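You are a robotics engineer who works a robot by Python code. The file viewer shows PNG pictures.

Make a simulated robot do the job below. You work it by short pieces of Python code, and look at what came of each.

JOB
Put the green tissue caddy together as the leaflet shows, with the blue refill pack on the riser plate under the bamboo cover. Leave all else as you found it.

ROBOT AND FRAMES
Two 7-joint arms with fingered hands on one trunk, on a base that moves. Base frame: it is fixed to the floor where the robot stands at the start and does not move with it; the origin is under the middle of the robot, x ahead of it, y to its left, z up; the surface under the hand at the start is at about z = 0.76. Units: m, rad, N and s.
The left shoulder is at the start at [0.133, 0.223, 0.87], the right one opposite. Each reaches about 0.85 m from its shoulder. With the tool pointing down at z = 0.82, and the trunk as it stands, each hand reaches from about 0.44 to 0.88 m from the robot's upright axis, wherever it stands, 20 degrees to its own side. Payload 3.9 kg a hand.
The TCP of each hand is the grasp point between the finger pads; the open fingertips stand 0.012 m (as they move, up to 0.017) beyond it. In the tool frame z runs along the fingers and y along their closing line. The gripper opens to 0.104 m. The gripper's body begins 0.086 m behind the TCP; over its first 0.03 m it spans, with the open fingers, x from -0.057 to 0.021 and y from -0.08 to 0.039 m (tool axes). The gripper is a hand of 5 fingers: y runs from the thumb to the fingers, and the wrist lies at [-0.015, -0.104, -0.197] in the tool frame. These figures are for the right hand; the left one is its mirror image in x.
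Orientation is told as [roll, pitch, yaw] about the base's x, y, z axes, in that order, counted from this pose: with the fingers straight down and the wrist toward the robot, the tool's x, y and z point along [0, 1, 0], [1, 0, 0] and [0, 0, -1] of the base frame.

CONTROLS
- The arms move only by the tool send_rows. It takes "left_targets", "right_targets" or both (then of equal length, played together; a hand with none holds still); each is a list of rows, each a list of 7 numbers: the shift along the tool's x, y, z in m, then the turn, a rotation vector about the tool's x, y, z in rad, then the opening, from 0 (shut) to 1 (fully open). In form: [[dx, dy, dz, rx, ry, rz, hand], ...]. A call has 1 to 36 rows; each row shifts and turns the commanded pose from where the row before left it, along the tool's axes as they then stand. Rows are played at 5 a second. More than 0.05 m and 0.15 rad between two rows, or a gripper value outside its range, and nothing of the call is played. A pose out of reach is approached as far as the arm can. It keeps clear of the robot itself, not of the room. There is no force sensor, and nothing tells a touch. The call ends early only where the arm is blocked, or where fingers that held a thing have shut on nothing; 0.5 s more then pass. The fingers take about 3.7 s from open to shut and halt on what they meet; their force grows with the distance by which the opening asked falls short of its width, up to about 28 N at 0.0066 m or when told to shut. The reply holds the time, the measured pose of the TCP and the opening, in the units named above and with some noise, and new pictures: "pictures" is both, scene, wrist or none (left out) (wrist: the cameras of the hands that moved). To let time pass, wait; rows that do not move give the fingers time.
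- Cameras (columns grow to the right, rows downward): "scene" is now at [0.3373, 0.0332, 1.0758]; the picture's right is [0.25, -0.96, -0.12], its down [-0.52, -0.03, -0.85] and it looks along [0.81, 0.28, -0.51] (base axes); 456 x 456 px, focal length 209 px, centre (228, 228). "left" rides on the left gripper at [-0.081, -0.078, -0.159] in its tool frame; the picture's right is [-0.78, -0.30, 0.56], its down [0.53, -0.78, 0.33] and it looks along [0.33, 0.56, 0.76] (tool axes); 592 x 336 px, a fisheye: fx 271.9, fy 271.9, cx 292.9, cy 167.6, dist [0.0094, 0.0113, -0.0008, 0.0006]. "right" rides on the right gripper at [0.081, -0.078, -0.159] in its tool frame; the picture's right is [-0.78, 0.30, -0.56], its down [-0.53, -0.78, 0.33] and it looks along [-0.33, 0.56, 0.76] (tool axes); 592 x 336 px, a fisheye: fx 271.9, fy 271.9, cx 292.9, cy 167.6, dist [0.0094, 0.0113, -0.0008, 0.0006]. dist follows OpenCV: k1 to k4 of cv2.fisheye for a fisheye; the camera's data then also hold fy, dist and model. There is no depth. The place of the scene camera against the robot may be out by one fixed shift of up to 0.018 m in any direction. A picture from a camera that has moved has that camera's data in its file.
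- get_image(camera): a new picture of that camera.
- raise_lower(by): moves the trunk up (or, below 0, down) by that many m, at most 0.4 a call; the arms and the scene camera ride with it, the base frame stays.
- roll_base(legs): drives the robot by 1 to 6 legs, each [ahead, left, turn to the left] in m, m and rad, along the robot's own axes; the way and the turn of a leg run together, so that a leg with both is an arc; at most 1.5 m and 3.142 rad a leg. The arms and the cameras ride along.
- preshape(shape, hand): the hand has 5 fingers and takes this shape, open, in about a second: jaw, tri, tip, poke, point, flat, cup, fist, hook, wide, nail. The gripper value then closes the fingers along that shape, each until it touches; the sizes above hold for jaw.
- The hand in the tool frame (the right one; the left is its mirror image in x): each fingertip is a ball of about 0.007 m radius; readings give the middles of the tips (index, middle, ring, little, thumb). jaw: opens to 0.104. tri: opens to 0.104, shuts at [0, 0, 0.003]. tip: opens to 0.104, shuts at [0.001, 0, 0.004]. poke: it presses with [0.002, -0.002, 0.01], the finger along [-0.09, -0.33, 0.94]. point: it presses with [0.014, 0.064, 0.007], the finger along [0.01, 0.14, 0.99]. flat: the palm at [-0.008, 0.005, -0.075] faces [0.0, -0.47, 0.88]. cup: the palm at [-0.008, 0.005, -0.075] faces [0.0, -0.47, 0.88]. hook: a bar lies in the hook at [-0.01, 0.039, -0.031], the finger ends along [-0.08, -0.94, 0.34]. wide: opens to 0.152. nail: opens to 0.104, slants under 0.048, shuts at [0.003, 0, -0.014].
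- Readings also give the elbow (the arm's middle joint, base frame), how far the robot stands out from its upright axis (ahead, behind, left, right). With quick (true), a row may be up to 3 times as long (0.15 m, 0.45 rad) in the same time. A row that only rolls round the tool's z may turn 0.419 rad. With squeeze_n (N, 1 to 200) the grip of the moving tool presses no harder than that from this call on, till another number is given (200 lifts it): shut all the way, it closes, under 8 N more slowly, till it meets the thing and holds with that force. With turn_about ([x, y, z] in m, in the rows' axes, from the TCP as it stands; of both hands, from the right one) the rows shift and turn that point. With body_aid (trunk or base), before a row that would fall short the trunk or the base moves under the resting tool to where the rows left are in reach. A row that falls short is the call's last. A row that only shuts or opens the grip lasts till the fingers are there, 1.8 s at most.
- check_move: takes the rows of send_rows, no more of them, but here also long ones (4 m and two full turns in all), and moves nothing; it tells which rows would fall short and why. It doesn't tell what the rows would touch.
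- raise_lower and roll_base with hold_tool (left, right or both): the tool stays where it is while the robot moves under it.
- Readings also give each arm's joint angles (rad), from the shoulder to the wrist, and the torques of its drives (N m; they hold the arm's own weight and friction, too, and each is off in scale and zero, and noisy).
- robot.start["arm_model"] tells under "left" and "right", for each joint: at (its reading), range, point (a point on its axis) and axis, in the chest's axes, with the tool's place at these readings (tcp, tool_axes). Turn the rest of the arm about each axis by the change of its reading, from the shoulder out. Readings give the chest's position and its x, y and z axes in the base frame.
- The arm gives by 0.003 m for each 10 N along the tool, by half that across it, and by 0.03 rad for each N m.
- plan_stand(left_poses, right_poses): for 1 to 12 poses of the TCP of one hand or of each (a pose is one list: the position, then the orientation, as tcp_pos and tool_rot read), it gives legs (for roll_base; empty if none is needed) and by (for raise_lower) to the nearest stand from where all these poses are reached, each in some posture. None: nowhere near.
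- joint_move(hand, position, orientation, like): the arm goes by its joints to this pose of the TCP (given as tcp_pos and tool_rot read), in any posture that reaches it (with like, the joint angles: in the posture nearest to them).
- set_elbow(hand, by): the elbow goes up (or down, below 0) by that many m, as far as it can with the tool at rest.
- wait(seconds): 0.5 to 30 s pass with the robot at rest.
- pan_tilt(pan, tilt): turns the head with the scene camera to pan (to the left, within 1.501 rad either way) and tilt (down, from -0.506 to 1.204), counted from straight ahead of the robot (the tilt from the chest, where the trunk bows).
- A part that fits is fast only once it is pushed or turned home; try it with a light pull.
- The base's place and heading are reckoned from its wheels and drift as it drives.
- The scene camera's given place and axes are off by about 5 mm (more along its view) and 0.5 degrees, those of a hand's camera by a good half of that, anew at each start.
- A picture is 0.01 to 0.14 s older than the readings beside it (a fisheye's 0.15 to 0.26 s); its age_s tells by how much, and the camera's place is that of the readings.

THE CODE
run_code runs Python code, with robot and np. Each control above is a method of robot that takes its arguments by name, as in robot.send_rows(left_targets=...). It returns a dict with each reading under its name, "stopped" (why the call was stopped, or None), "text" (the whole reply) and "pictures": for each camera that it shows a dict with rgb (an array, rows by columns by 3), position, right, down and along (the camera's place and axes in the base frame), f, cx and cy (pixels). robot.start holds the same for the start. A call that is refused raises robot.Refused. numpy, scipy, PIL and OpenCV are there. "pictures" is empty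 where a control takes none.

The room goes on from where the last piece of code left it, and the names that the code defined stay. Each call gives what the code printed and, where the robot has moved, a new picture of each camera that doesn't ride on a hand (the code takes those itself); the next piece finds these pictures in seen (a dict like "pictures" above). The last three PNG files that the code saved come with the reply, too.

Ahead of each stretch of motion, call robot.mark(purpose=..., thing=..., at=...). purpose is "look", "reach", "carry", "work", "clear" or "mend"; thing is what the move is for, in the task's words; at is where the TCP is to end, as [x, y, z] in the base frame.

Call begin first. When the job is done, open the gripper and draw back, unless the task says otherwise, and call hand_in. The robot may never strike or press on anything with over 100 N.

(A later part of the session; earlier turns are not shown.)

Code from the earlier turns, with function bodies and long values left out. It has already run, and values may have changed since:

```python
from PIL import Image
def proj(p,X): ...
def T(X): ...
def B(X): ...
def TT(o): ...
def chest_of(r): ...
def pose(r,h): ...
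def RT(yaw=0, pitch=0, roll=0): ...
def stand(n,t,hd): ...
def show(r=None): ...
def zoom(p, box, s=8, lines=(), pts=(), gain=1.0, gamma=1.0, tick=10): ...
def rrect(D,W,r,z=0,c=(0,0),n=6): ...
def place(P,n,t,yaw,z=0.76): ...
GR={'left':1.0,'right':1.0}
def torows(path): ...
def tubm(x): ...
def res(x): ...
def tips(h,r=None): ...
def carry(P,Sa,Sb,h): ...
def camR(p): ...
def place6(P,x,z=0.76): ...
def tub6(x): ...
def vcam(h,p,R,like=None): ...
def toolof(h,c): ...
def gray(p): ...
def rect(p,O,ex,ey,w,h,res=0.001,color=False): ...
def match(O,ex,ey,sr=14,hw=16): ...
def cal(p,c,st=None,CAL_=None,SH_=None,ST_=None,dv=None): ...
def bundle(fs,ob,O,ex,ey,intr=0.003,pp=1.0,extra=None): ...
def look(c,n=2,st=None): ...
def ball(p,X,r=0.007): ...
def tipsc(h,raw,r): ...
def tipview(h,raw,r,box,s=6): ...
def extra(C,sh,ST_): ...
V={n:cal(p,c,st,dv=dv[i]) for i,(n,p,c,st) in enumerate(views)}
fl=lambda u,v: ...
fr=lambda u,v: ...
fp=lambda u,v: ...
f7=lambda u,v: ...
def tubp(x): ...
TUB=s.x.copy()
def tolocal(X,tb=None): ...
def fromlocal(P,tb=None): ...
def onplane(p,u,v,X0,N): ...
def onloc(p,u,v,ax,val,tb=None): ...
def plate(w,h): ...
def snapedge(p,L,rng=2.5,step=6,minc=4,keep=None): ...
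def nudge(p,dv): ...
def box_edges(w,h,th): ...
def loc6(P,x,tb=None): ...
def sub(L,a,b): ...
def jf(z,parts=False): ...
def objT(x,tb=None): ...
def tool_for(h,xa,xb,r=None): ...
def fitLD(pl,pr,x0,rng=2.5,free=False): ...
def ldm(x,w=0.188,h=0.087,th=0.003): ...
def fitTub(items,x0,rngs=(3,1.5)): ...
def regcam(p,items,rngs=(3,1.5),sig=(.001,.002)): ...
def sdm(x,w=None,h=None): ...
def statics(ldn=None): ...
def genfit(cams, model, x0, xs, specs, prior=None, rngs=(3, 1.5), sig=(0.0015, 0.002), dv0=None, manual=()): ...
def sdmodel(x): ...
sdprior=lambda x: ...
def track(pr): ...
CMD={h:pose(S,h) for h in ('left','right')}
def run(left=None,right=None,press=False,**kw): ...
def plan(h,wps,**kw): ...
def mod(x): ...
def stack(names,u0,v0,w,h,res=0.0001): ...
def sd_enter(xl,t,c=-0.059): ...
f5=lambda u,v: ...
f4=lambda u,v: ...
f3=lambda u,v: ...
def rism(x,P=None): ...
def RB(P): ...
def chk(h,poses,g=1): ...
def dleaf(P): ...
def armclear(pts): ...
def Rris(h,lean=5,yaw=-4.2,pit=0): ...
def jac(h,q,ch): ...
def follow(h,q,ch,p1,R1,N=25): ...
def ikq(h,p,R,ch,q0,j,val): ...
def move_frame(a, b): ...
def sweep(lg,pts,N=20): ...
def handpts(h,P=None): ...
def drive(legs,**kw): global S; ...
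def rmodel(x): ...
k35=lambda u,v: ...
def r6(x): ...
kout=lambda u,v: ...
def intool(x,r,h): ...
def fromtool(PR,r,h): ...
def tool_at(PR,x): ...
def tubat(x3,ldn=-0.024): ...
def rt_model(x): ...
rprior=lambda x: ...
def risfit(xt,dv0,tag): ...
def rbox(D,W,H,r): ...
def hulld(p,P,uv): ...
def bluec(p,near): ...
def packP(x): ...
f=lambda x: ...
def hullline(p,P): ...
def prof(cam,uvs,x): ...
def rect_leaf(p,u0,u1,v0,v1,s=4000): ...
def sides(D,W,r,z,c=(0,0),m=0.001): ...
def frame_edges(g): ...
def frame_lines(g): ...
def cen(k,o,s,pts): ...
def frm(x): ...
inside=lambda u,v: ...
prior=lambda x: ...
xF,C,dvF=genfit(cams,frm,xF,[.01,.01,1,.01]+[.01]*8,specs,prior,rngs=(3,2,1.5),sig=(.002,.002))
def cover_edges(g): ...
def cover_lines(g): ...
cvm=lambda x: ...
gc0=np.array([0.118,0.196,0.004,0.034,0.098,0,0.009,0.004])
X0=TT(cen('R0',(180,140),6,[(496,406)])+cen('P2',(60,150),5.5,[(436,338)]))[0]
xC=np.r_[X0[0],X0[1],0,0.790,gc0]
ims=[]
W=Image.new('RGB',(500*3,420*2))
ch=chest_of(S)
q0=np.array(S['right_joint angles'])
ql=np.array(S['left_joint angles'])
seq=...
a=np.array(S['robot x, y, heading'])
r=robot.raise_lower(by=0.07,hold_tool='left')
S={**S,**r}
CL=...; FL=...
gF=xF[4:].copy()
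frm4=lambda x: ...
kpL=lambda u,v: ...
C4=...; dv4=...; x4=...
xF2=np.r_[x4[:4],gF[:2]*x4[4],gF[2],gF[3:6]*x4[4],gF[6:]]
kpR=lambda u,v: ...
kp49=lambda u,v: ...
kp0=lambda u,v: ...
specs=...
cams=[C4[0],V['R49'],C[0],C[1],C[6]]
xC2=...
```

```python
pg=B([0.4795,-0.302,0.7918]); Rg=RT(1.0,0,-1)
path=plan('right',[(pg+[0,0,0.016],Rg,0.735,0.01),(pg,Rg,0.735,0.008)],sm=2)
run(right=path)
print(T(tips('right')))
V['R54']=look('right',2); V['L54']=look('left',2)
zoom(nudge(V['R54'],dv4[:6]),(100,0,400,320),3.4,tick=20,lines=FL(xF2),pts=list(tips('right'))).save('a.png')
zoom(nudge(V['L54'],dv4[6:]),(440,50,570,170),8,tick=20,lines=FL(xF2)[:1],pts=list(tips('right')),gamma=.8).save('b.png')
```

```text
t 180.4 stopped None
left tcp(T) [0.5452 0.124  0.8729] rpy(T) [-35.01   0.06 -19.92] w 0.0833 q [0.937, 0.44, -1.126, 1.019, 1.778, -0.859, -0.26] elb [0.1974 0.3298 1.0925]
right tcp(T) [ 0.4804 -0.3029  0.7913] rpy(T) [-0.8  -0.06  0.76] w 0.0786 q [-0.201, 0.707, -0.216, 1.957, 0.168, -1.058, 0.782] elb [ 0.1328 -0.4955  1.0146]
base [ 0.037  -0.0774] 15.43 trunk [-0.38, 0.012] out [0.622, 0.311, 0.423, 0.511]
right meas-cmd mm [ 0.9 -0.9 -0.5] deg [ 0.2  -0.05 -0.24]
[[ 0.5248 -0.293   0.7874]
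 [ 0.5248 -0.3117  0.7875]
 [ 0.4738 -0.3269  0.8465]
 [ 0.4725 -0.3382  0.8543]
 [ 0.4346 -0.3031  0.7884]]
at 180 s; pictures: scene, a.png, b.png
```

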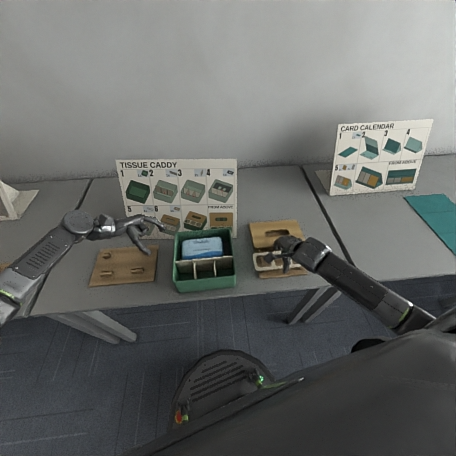

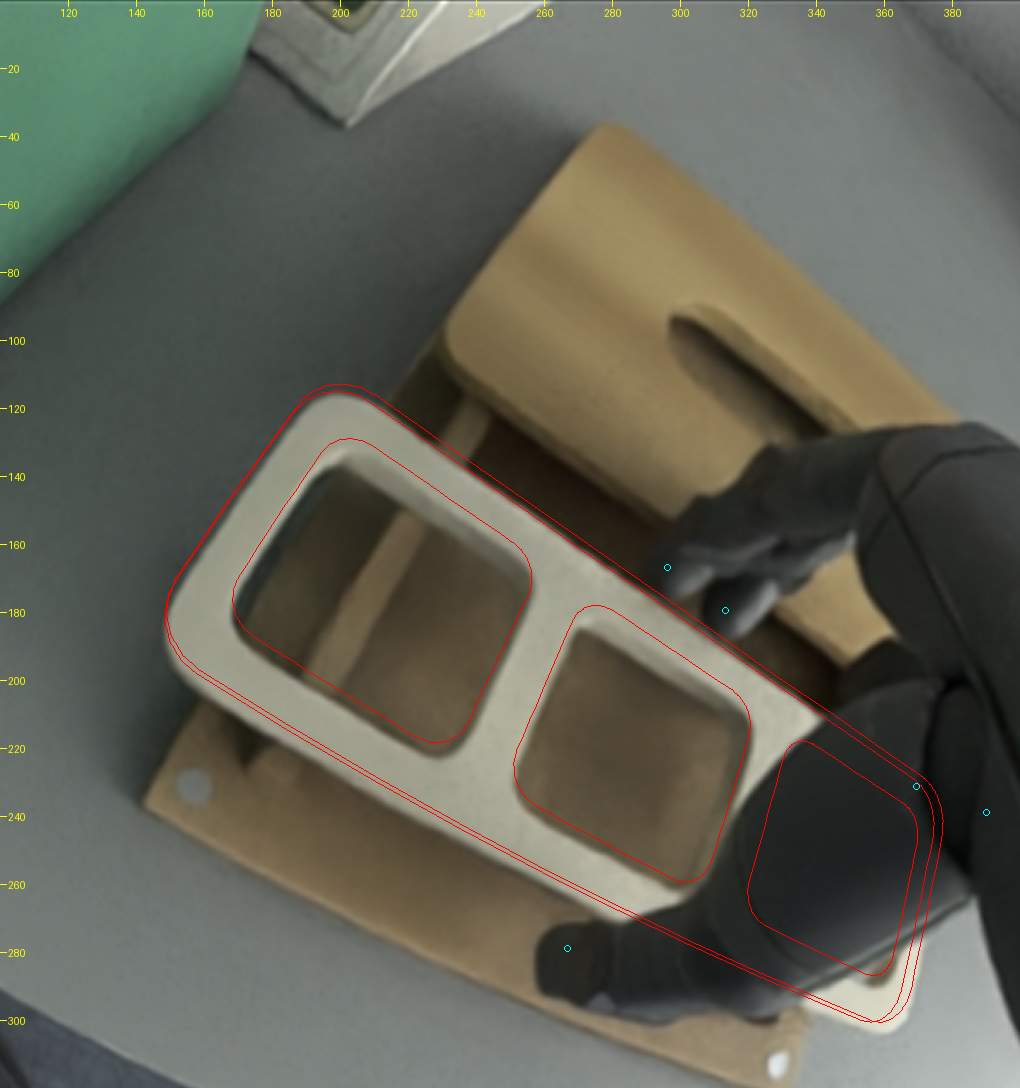

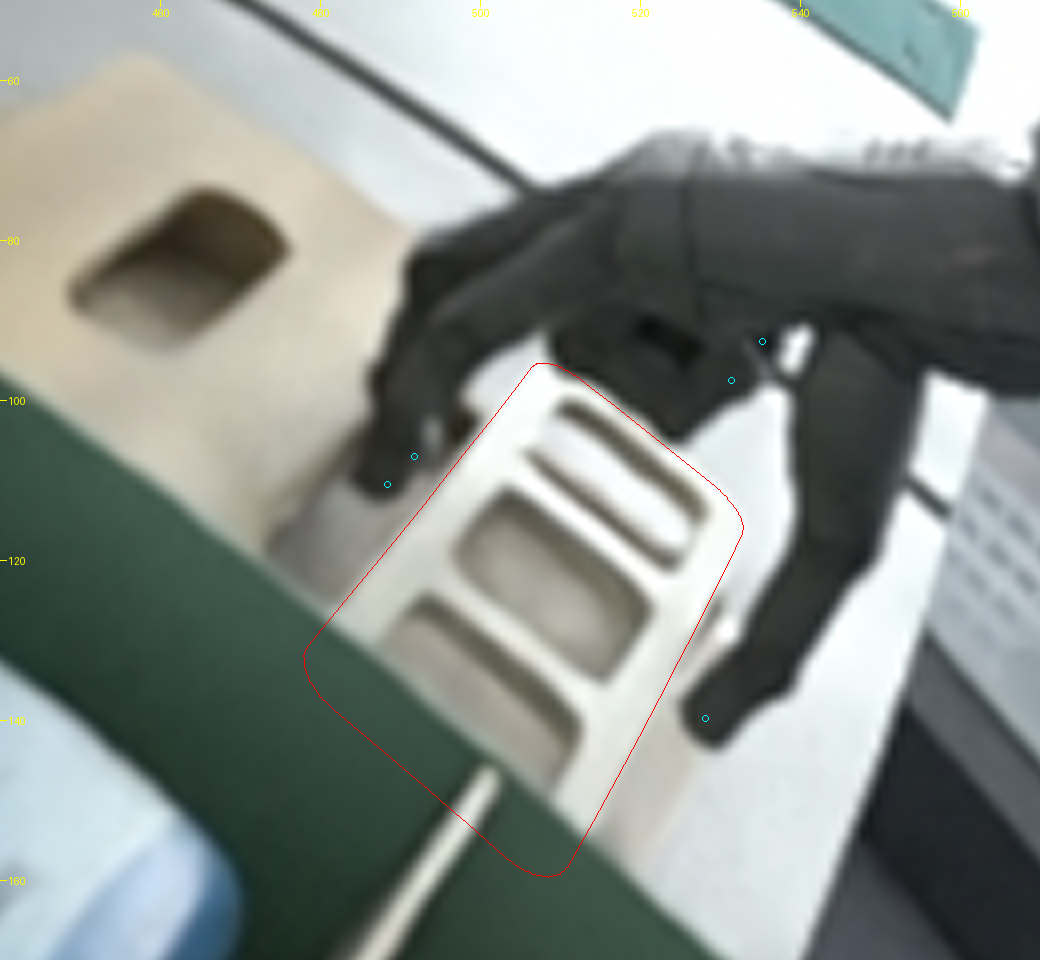

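```python
gF2=xF2[4:].copy()
frm6=lambda x:{k:place6(v,x,0) for k,v in frame_edges(gF2).items()}
kpR=lambda u,v:(u<280 or (u<310 and v<262) or (u<335 and v<225) or (u>340 and v>290))
specsR=lambda i:[(i,k,None,kpR,4) for k in ['tb','bl','tf','w0f','w0l','w0r','w1f','w1l','w1r']]
x6,_,_=genfit([V['R54']],frm6,np.r_[0.479,-0.302,0.790,0,0,1],[.01]*3+[1]*3,specsR(0),lambda x:x[3:5]/0.4,rngs=(4,2,1.5),sig=(1e-5,1e-5))
PR=intool(x6,S,'right'); print('frame top in tool',PR[0])
if -0.003<PR[0][2]<0.0035:
    r=robot.send_rows(right_targets=[[0,0,0,0,0,0,0.5],[0,0,0,0,0,0,0.5]],squeeze_n=12); S={**S,**r}; GR['right']=0.5
    show(); print(S['right_fingertips']); Sg=dict(S)
    V['R55']=look('right',2); V['L55']=look('left',1)
    zoom(V['R55'],(100,0,400,320),3.4,tick=20,pts=list(tips('right'))).save('a.png')
    zoom(V['L55'],(440,50,570,170),8,tick=20,pts=list(tips('right')),gamma=.8).save('b.png')
```

```text
[(0, 'tb', 38, -0.05, 0.27), (0, 'bl', 15, 0.07, 0.11), (0, 'tf', 38, 0.34, 0.4), (0, 'w0f', 13, -0.41, 0.15), (0, 'w0l', 11, 0.2, 0.33), (0, 'w0r', 10, 0.03, 0.11), (0, 'w1f', 11, -0.33, 0.19), (0, 'w1l', 10, -0.4, 0.2), (0, 'w1r', 1, 0.16, 0.0)]
x [ 0.4786 -0.3031  0.7905  0.1249 -0.4838  1.1631] dv [-0. -0.  0. -0.  0.  0.]
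frame top in tool [-0.0002 -0.0018  0.0008]
t 181.9 stopped None
left tcp(T) [0.5454 0.1239 0.8728] rpy(T) [-35.01   0.06 -19.92] w 0.0833 q [0.937, 0.44, -1.126, 1.019, 1.778, -0.859, -0.26] elb [0.1974 0.3298 1.0925]
right tcp(T) [ 0.4807 -0.3031  0.791 ] rpy(T) [-0.8   0.06  0.76] w 0.0651 q [-0.201, 0.707, -0.216, 1.955, 0.168, -1.059, 0.782] elb [ 0.1328 -0.4955  1.0146]
base [ 0.037  -0.0774] 15.43 trunk [-0.38, 0.012] out [0.622, 0.311, 0.423, 0.511]
[[0.0089, 0.0387, 0.0043], [-0.0084, 0.039, 0.0036], [-0.0248, -0.0072, -0.063], [-0.0364, -0.0068, -0.0677], [-0.0003, -0.0406, 0.0033]]
at 182 s; pictures: scene, a.png, b.png
```

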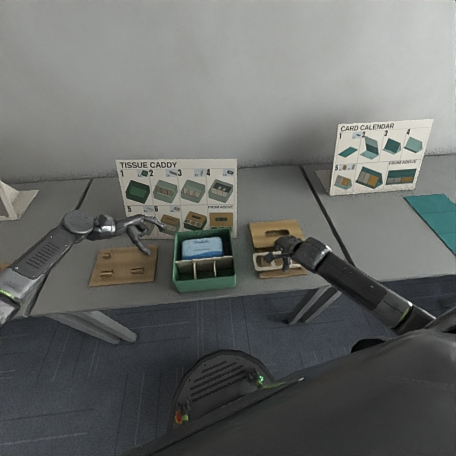

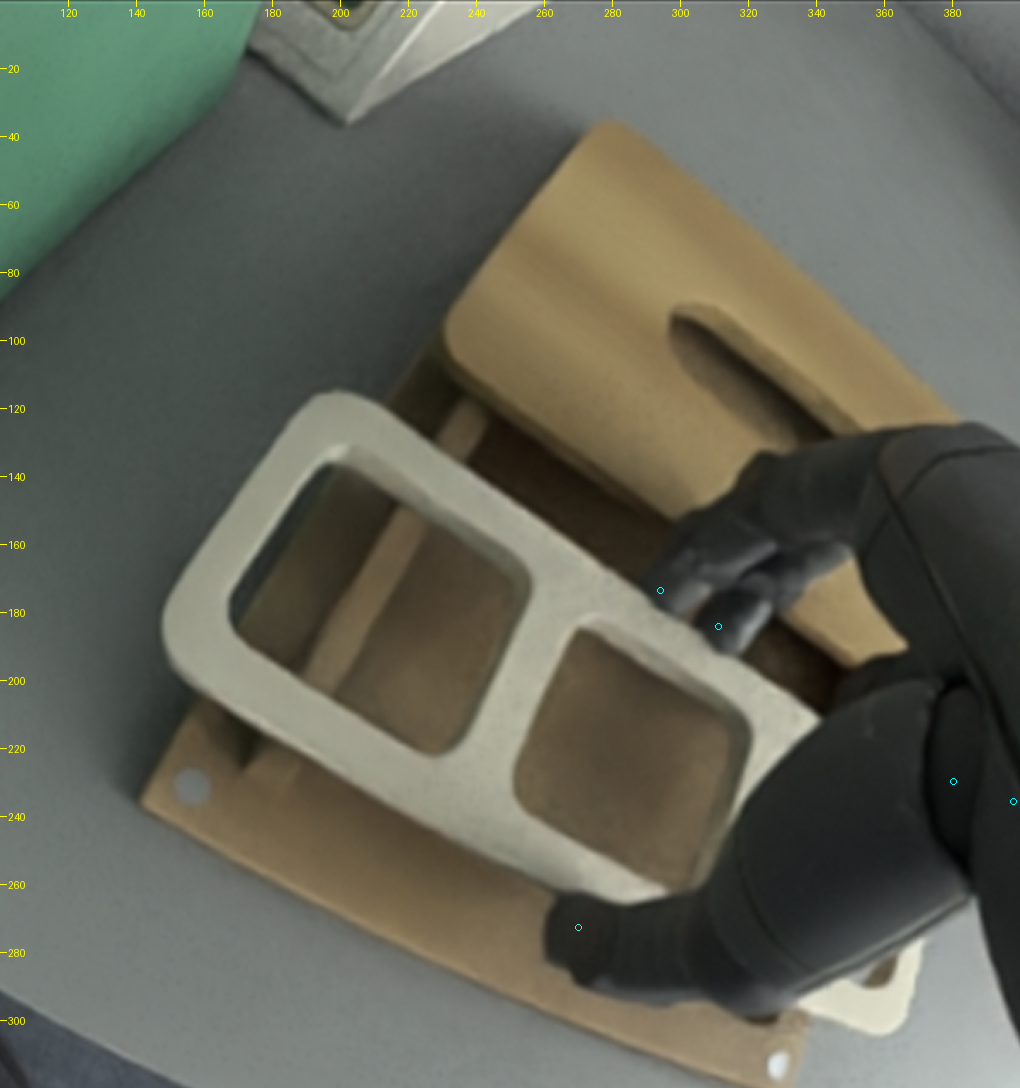

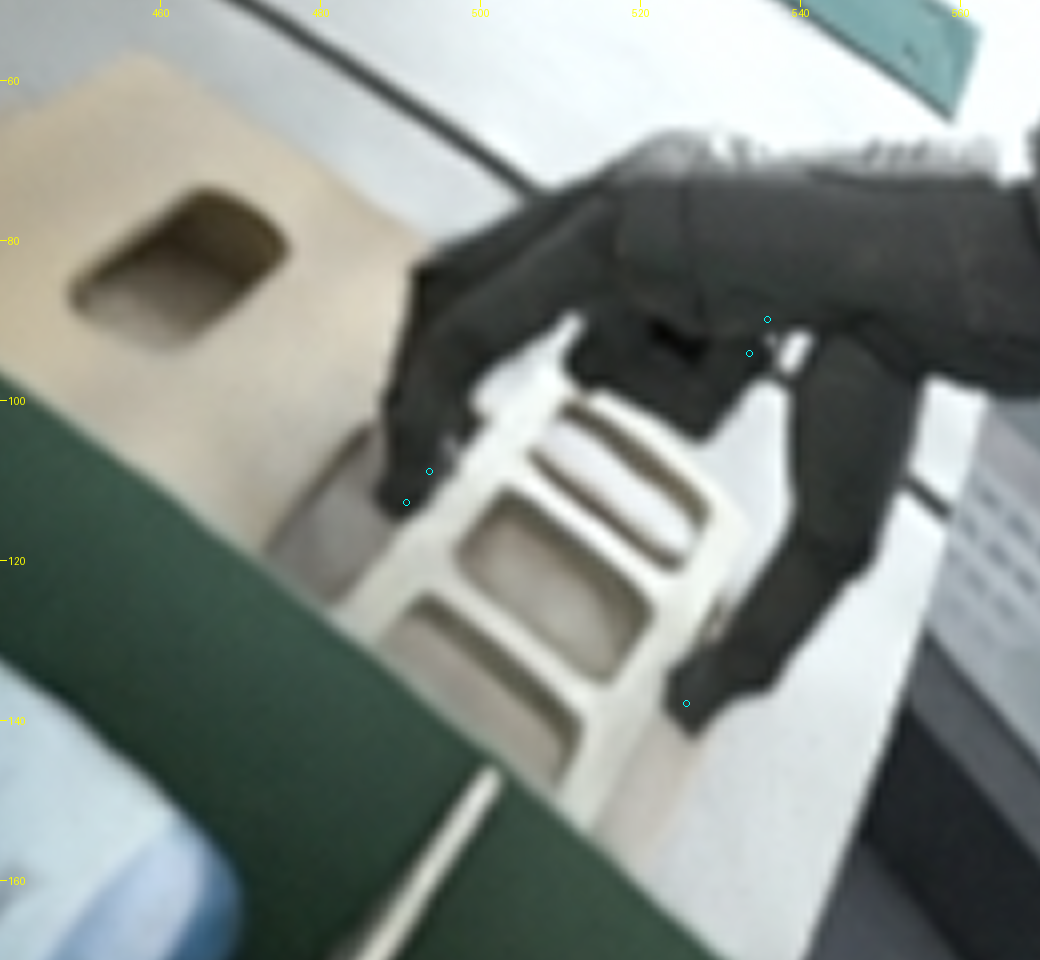

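```python
pl=fromlocal([-0.059,0,0.858])
robot.mark(purpose='carry',thing='white three-window frame',at=[float(v) for v in pl])
p0,R0c=CMD['right']; Rh=RT(1.0,0,-1)
path=plan('right',[(p0+[0,0,0.02],None,None,0.01),(B([0.472,-0.285,0.895]),None,None,0.025),(fromlocal([-0.059,-0.02,0.897]),Rh,None,0.035),(fromlocal([-0.059,0,0.877]),Rh,None,0.012)],sm=3)
run(right=path); print(S['right_fingertips'])
V['R56']=look('right',3); V['L56']=look('left',3)
FL6=lambda x:[place6(v,x,0) for v in frame_lines(gF2)]
xp=fromtool(PR,S,'right')
zoom(V['R56'],(100,0,420,336),3.2,tick=20,lines=FL6(xp)[:1]+[(statics()['top'],'yellow')]).save('a.png')
zoom(V['L56'],(310,60,592,336),3.6,tick=20,lines=FL6(xp)[:1]+[(statics()['top'],'yellow')]).save('b.png')
```

```text
t 186.8 stopped None
left tcp(T) [0.5449 0.1264 0.8723] rpy(T) [-35.01   0.06 -19.92] w 0.0833 q [0.937, 0.442, -1.126, 1.021, 1.778, -0.859, -0.26] elb [0.1974 0.3298 1.0925]
right tcp(T) [ 0.4343 -0.0365  0.8768] rpy(T) [-0.97  0.06  1.16] w 0.0651 q [0.258, 0.178, -0.764, 1.998, -0.248, -1.719, 0.946] elb [ 0.2132 -0.3016  0.9569]
base [ 0.037  -0.0774] 15.43 trunk [-0.38, 0.012] out [0.622, 0.31, 0.425, 0.338]
right meas-cmd mm [-0.1 -1.8 -0.2] deg [0.02 0.06 0.16]
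[[0.0089, 0.0387, 0.0043], [-0.0092, 0.0391, 0.0036], [-0.0248, -0.0041, -0.066], [-0.0366, -0.0064, -0.0691], [-0.0003, -0.0406, 0.0033]]
at 187 s; pictures: scene, a.png, b.png
```

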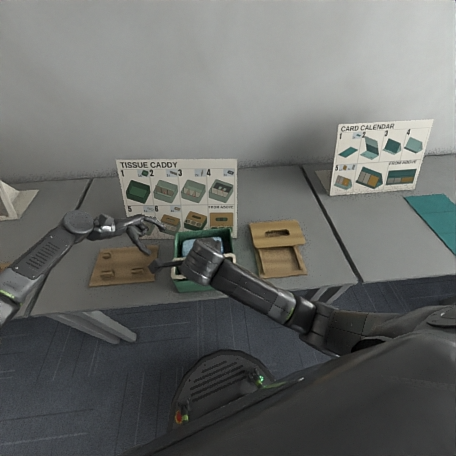

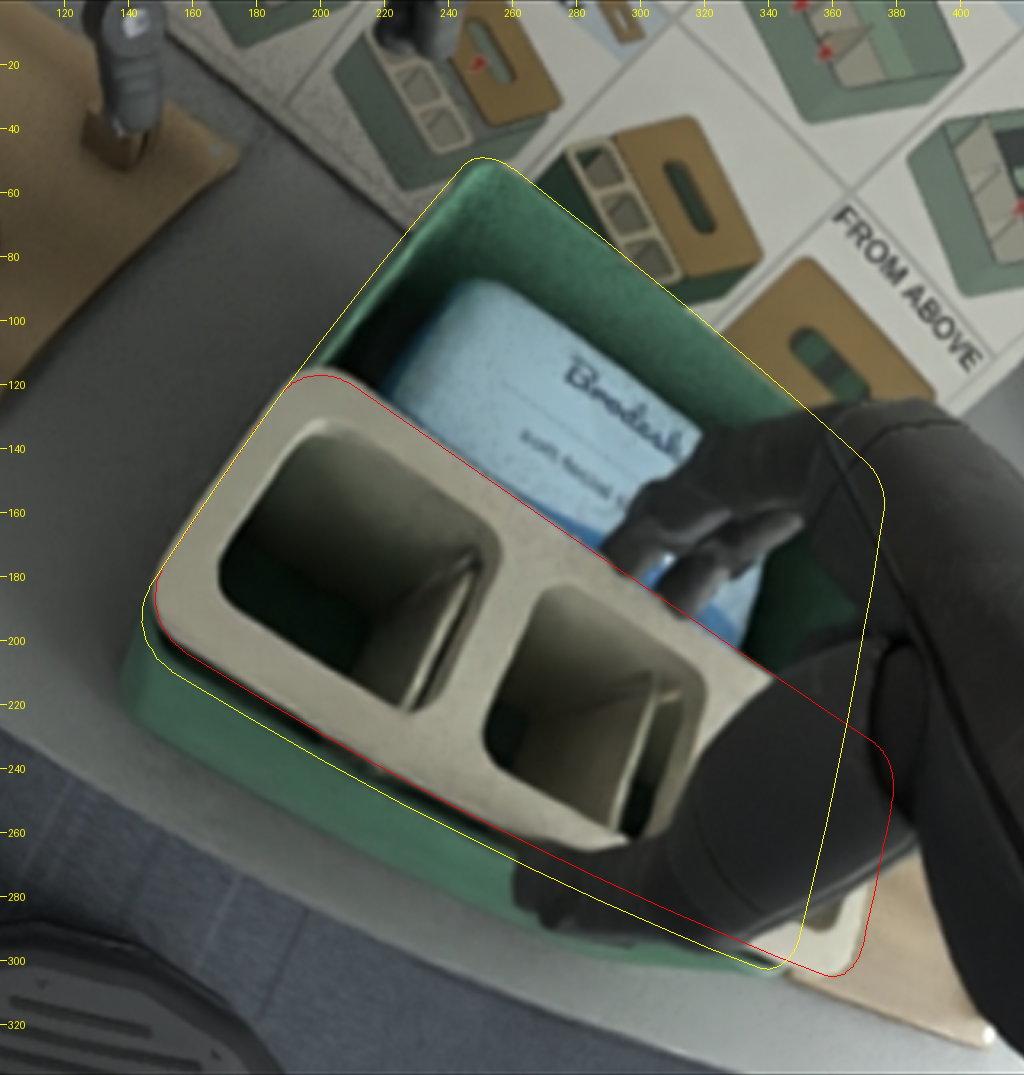

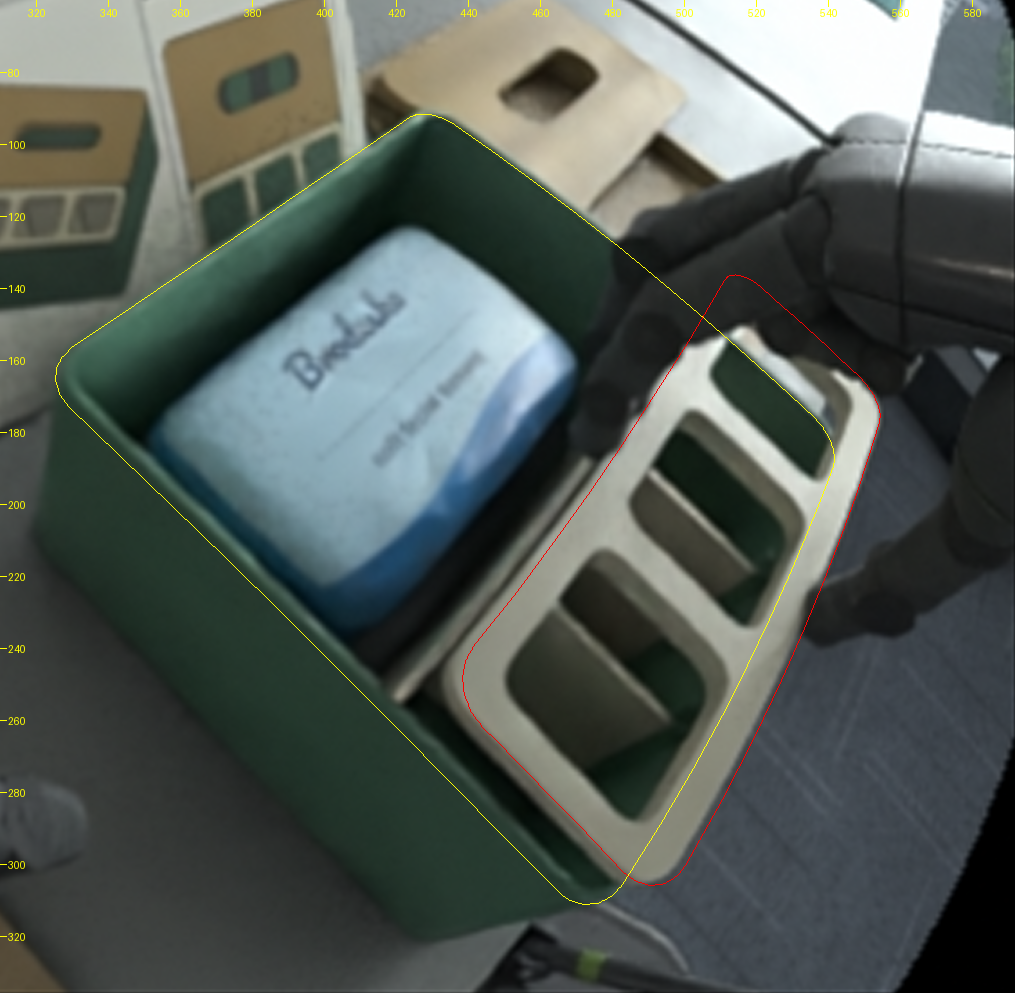

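```python
def boxe(tb=None):
    tb=TUB if tb is None else tb; D,W,zt,r,zb,th=tb[3:]; M={}
    for k,v in sides(D,W,r,zt).items(): M['O'+k]=fromlocal(v,tb)
    for k,v in sides(D-2*th,W-2*th,r,zt).items(): M['I'+k]=fromlocal(v,tb)
    M['top']=tubp(tb)['top']
    M['Db']=fromlocal(np.array([[-0.0225,.09,0.853],[-0.0225,-.09,0.853]]),tb)
    M['Df']=fromlocal(np.array([[-0.0255,.09,0.853],[-0.0255,-.09,0.853]]),tb)
    return M
def frmL(x,g=None):
    M=boxe(); M.update({k:loc6(v,x[:6]) for k,v in frame_edges(gF2 if len(x)==6 else x[6:]).items()}); return M
kL=lambda u,v:not(u>465 and v<190 and u<560 and v<165+max(0,500-u)) and not(u>528 and 218<v<242)
kLb=lambda u,v:(u<476 and v<200) or (u<470)
kR=lambda u,v:(u<258 or (u<285 and v<255) or (u<312 and 195<v<258) or (u<335 and 195<v<222) or (u>345 and v>288))
kRb=lambda u,v:(v<112 and u<335) or (v>195 and u<255)
def specs56():
    s=[(0,k,None,kL,4) for k in ['tb','tf','bl','w0l','w0f','w0b','w1l','w1f','w1b','w2l']]+[(0,k,None,kL,1.5) for k in ['w0r','w1r','u0r','u1r']]+[(0,'top',None,kLb,1.5),(0,'Db',None,lambda u,v:v>192,1.5)]
    s+=[(1,k,None,kR,3) for k in ['tb','tf','tl','w0l','w0f','w0r','w1l','w1f','w1r','tr']]+[(1,k,None,kRb,2) for k in ['Ob','Ol','If']]
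    return s
xl=np.r_[tolocal(B(xp[:3])),xp[3:5],xp[5]-TUB[2]]+np.r_[.001,.001,0,0,0,0]; print(xl)
xl,C5,dv5=genfit([V['L56'],V['R56']],frmL,np.r_[xl,gF2],[.01]*3+[1]*3+[.01]*8,specs56(),lambda x:(x[6:]-gF2)/0.001,rngs=(4,2.5,1.5),sig=(.003,.003))
LL=lambda x:[loc6(v,x[:6]) for v in frame_lines(x[6:] if len(x)>6 else gF2)]
BL=lambda:[(v,'yellow') for k,v in boxe().items() if k in('top','If','Db','Il')]
zoom(C5[1],(130,40,390,320),4,tick=20,lines=LL(xl)+BL(),gamma=.8).save('a.png')
zoom(C5[0],(315,80,575,330),4,tick=20,lines=LL(xl)+BL(),gamma=.7).save('b.png')
zoom(C5[0],(405,220,525,325),9,tick=20,gamma=.6).save('c.png')
```

```text
[-0.0599 -0.001   0.876  -0.0461 -0.368   0.0721]
[(0, 'tb', 16, 0.25, 0.09), (0, 'tf', 27, -0.09, 0.11), (0, 'bl', 13, -0.06, 0.11), (0, 'w0l', 9, -0.09, 0.21), (0, 'w0f', 9, 0.53, 0.16), (0, 'w0b', 8, -0.45, 0.34), (0, 'w1l', 8, 0.08, 0.11), (0, 'w1f', 5, 0.17, 0.09), (0, 'w1b', 6, -0.38, 0.25), (0, 'w2l', 7, 0.24, 0.08), (0, 'w0r', 8, -0.01, 0.13), (0, 'w1r', 7, -0.04, 0.09), (0, 'u0r', 6, -0.01, 0.2), (0, 'u1r', 5, -0.1, 0.08), (0, 'top', 88, -0.02, 0.3), (0, 'Db', 19, -0.26, 0.34), (1, 'tb', 23, 0.02, 0.31), (1, 'tf', 30, 0.22, 0.29), (1, 'tl', 16, 0.05, 0.17), (1, 'w0l', 10, 0.12, 0.16), (1, 'w0f', 14, -0.48, 0.08), (1, 'w0r', 10, 0.04, 0.18), (1, 'w1l', 10, -0.2, 0.19), (1, 'w1f', 8, -0.21, 0.16), (1, 'w1r', 2, -0.09, 0.2), (1, 'tr', 2, -0.32, 0.25), (1, 'Ob', 21, -0.08, 0.47), (1, 'Ol', 19, -0.09, 0.42), (1, 'If', 23, 0.21, 0.56)]
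x [-0.0603  0.0018  0.877   0.0495  0.4692 -0.379   0.0692  0.1942  0.0051  0.0469  0.0513  0.0622  0.0088  0.004 ] dv [-0.0024  0.0018  0.0015  0.0025  0.0003  0.0019 -0.0004  0.0025  0.0009 -0.004   0.0007  0.0045]
at 187 s; pictures: a.png, b.png, c.png
```

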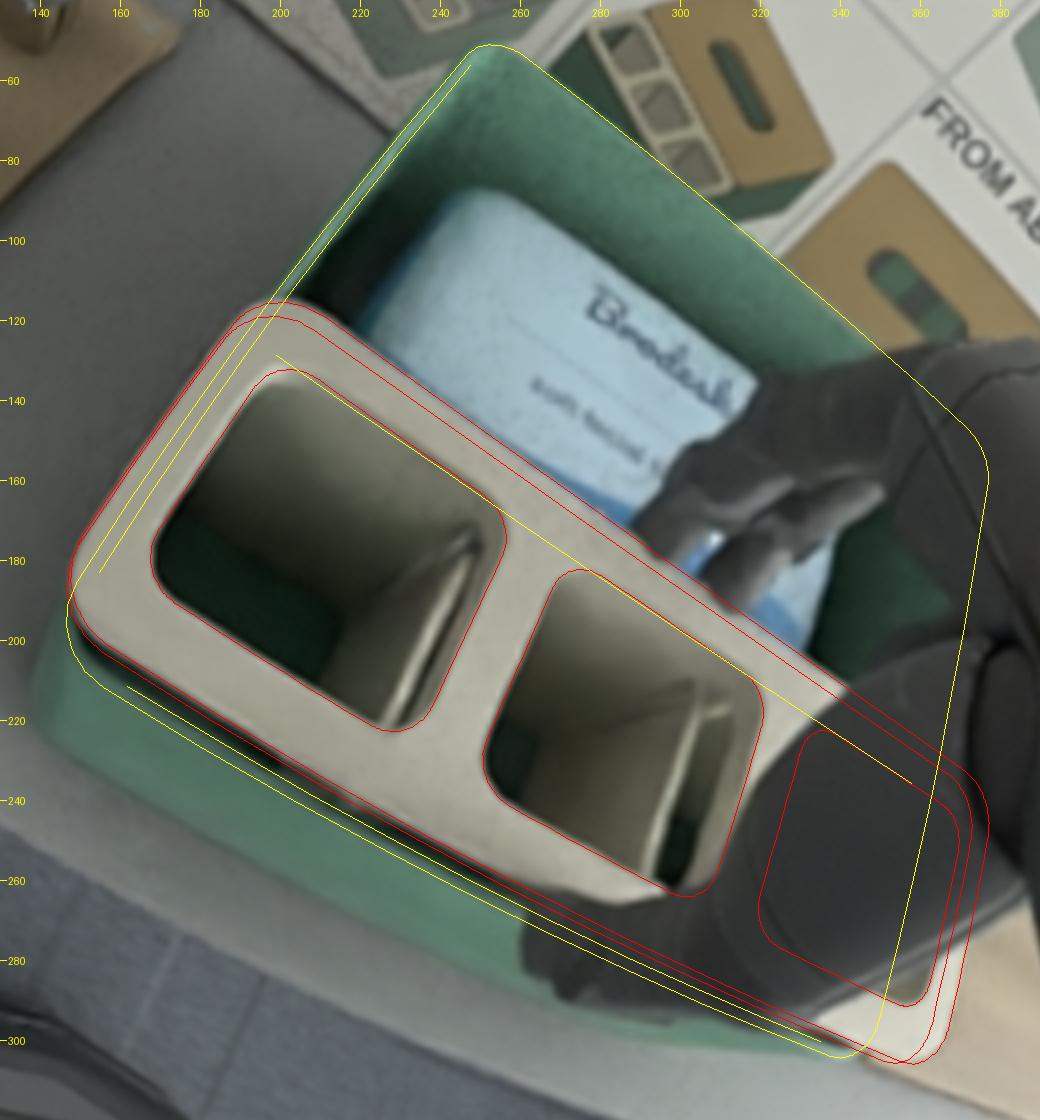

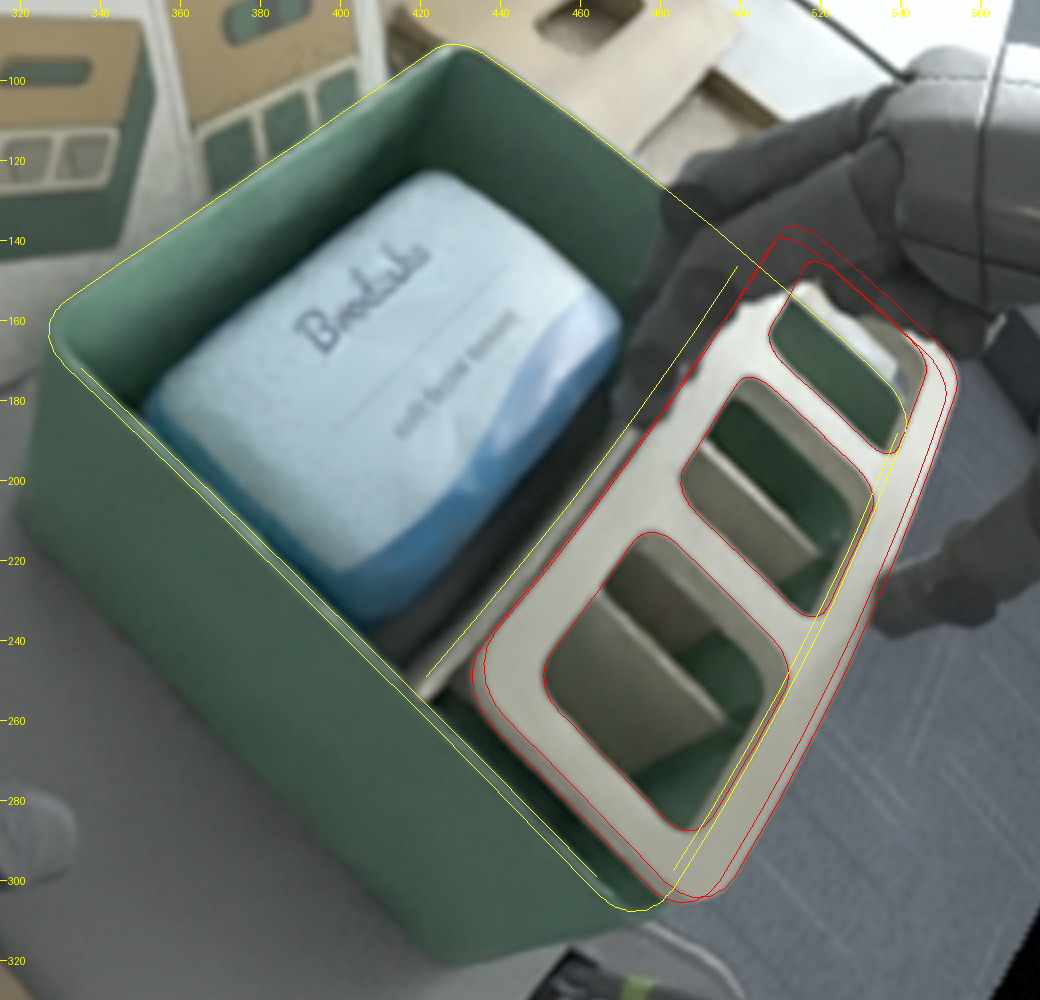

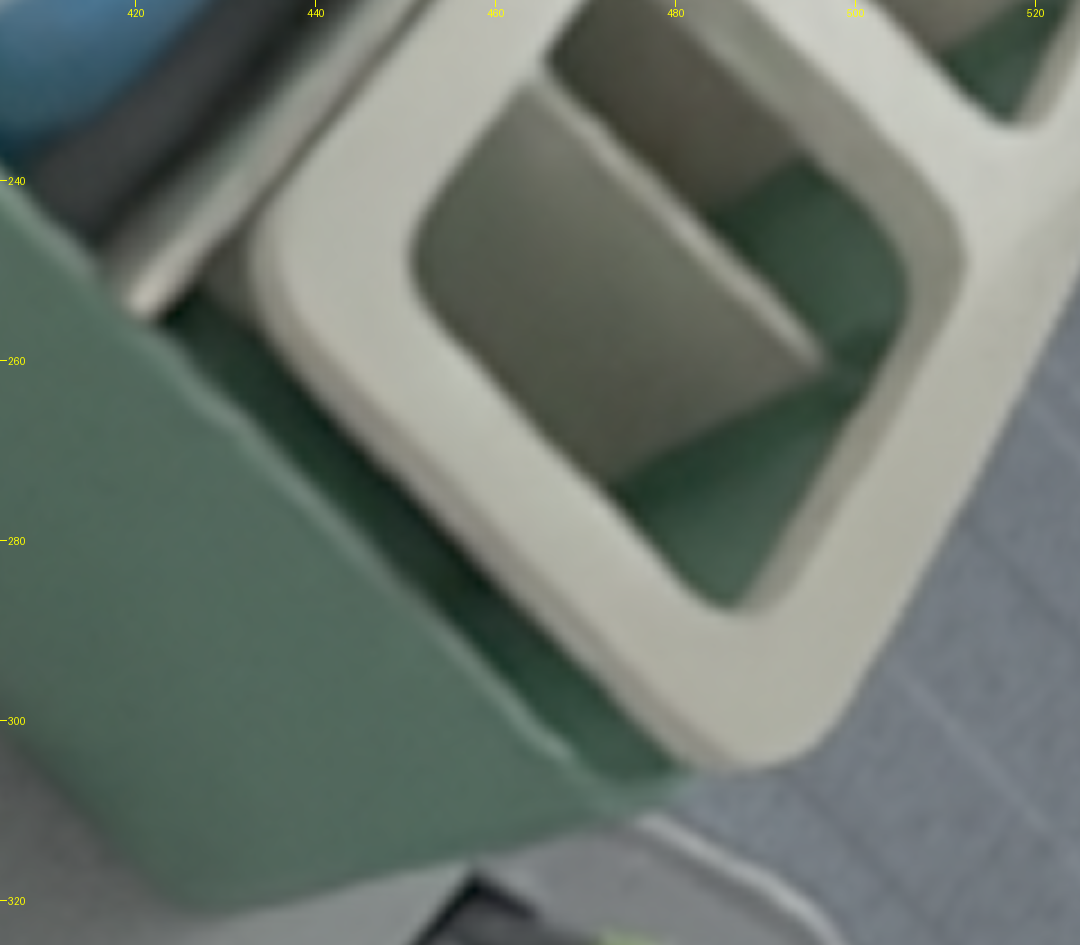

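```python
gF2=xl[6:].copy(); gF2[2]=0.0045
xg=np.array([-0.0593,0.0,0.8645,0,0,0])
p1,R1=tool_for('right',xl[:6],xg)
pm,Rm=pose(S,'right'); print('shift',T(p1-pm),'cmd-meas',T(CMD['right'][0]-pm))
run(right=plan('right',[(p1,R1,None,0.006)],sm=1.5))
V['R57']=look('right',3); V['L57']=look('left',3)
def frmB(x):
    tb=TUB.copy(); tb[3:5]=x[6:8]; M=boxe(tb); M.update({k:loc6(v,x[:6]) for k,v in frame_edges(gF2).items()}); 
    M['Db']=fromlocal(np.array([[x[8],.09,0.853],[x[8],-.09,0.853]])); return M
kL=lambda u,v:not(u>460 and v<195 and u<560 and v<170+max(0,500-u)) and not(u>521 and 218<v<246)
def specs57():
    s=[(0,k,None,kL,3) for k in ['tf','w0l','w0f','w0b','w1l','w1f','w1b','w2l']]+[(0,k,None,kL,1.5) for k in ['bl','w0r','w1r']]+[(0,'top',None,lambda u,v:(u<470 and v<200) or u<415,1.5)]
    s+=[(1,k,None,kR,3) for k in ['tb','tf','tl','w0l','w0f','w0r','w1l','w1f','w1r','tr']]+[(1,k,None,kRb,3) for k in ['Ob','Ol']]
    return s
xl2,C5,dv5=genfit([V['L57'],V['R57']],frmL,xg,[.01]*3+[1]*3,specs57(),None,rngs=(3,2,1.5),sig=(.003,.003),dv0=dv5)
zoom(C5[1],(130,30,390,320),4,tick=20,lines=LL(xl2)[:1]+BL()[:0]+[(boxe()['top'],'yellow')],gamma=.8).save('a.png')
zoom(C5[0],(315,80,575,330),4,tick=20,lines=LL(xl2)+BL(),gamma=.7).save('b.png')
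zoom(C5[0],(400,220,520,325),9,tick=20,gamma=.6).save('c.png')
```

```text
shift [ 0.0011 -0.0018 -0.0125] cmd-meas [0.     0.0012 0.0001]
t 188.1 stopped None
left tcp(T) [0.545  0.1265 0.8723] rpy(T) [-35.01   0.06 -19.92] w 0.0833 q [0.937, 0.442, -1.126, 1.021, 1.778, -0.859, -0.26] elb [0.1974 0.3298 1.0925]
right tcp(T) [ 0.434  -0.0397  0.865 ] rpy(T) [-1.09 -0.29  1.16] w 0.0651 q [0.236, 0.194, -0.768, 1.979, -0.258, -1.674, 0.96] elb [ 0.206  -0.3098  0.9504]
base [ 0.037  -0.0774] 15.43 trunk [-0.38, 0.012] out [0.622, 0.31, 0.425, 0.341]
right meas-cmd mm [-1.3 -1.4  0.7] deg [-0.07  0.12 -0.38]
[(0, 'tf', 25, -0.1, 0.1), (0, 'w0l', 9, 0.03, 0.16), (0, 'w0f', 8, 0.35, 0.12), (0, 'w0b', 8, -0.23, 0.13), (0, 'w1l', 8, 0.24, 0.08), (0, 'w1f', 5, 0.36, 0.03), (0, 'w1b', 6, -0.11, 0.2), (0, 'w2l', 7, 0.24, 0.1), (0, 'bl', 13, -0.12, 0.12), (0, 'w0r', 8, -0.09, 0.08), (0, 'w1r', 7, -0.02, 0.05), (0, 'top', 63, -0.07, 0.28), (1, 'tb', 27, 0.03, 0.22), (1, 'tf', 31, 0.23, 0.34), (1, 'tl', 16, -0.03, 0.14), (1, 'w0l', 10, 0.18, 0.19), (1, 'w0f', 14, -0.31, 0.15), (1, 'w0r', 10, 0.03, 0.27), (1, 'w1l', 10, -0.12, 0.13), (1, 'w1f', 8, -0.19, 0.16), (1, 'w1r', 2, 0.03, 0.16), (1, 'tr', 2, -0.5, 0.04), (1, 'Ob', 20, -0.12, 0.42), (1, 'Ol', 22, 0.04, 0.24)]
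x [-0.0585 -0.002   0.8642 -0.4369 -0.4887 -0.3795] dv [-0.002   0.0019 -0.0007  0.0005 -0.004   0.0004  0.0005  0.0039  0.0012 -0.0048  0.0022  0.0037]
at 188 s; pictures: scene, a.png, b.png, c.png
```

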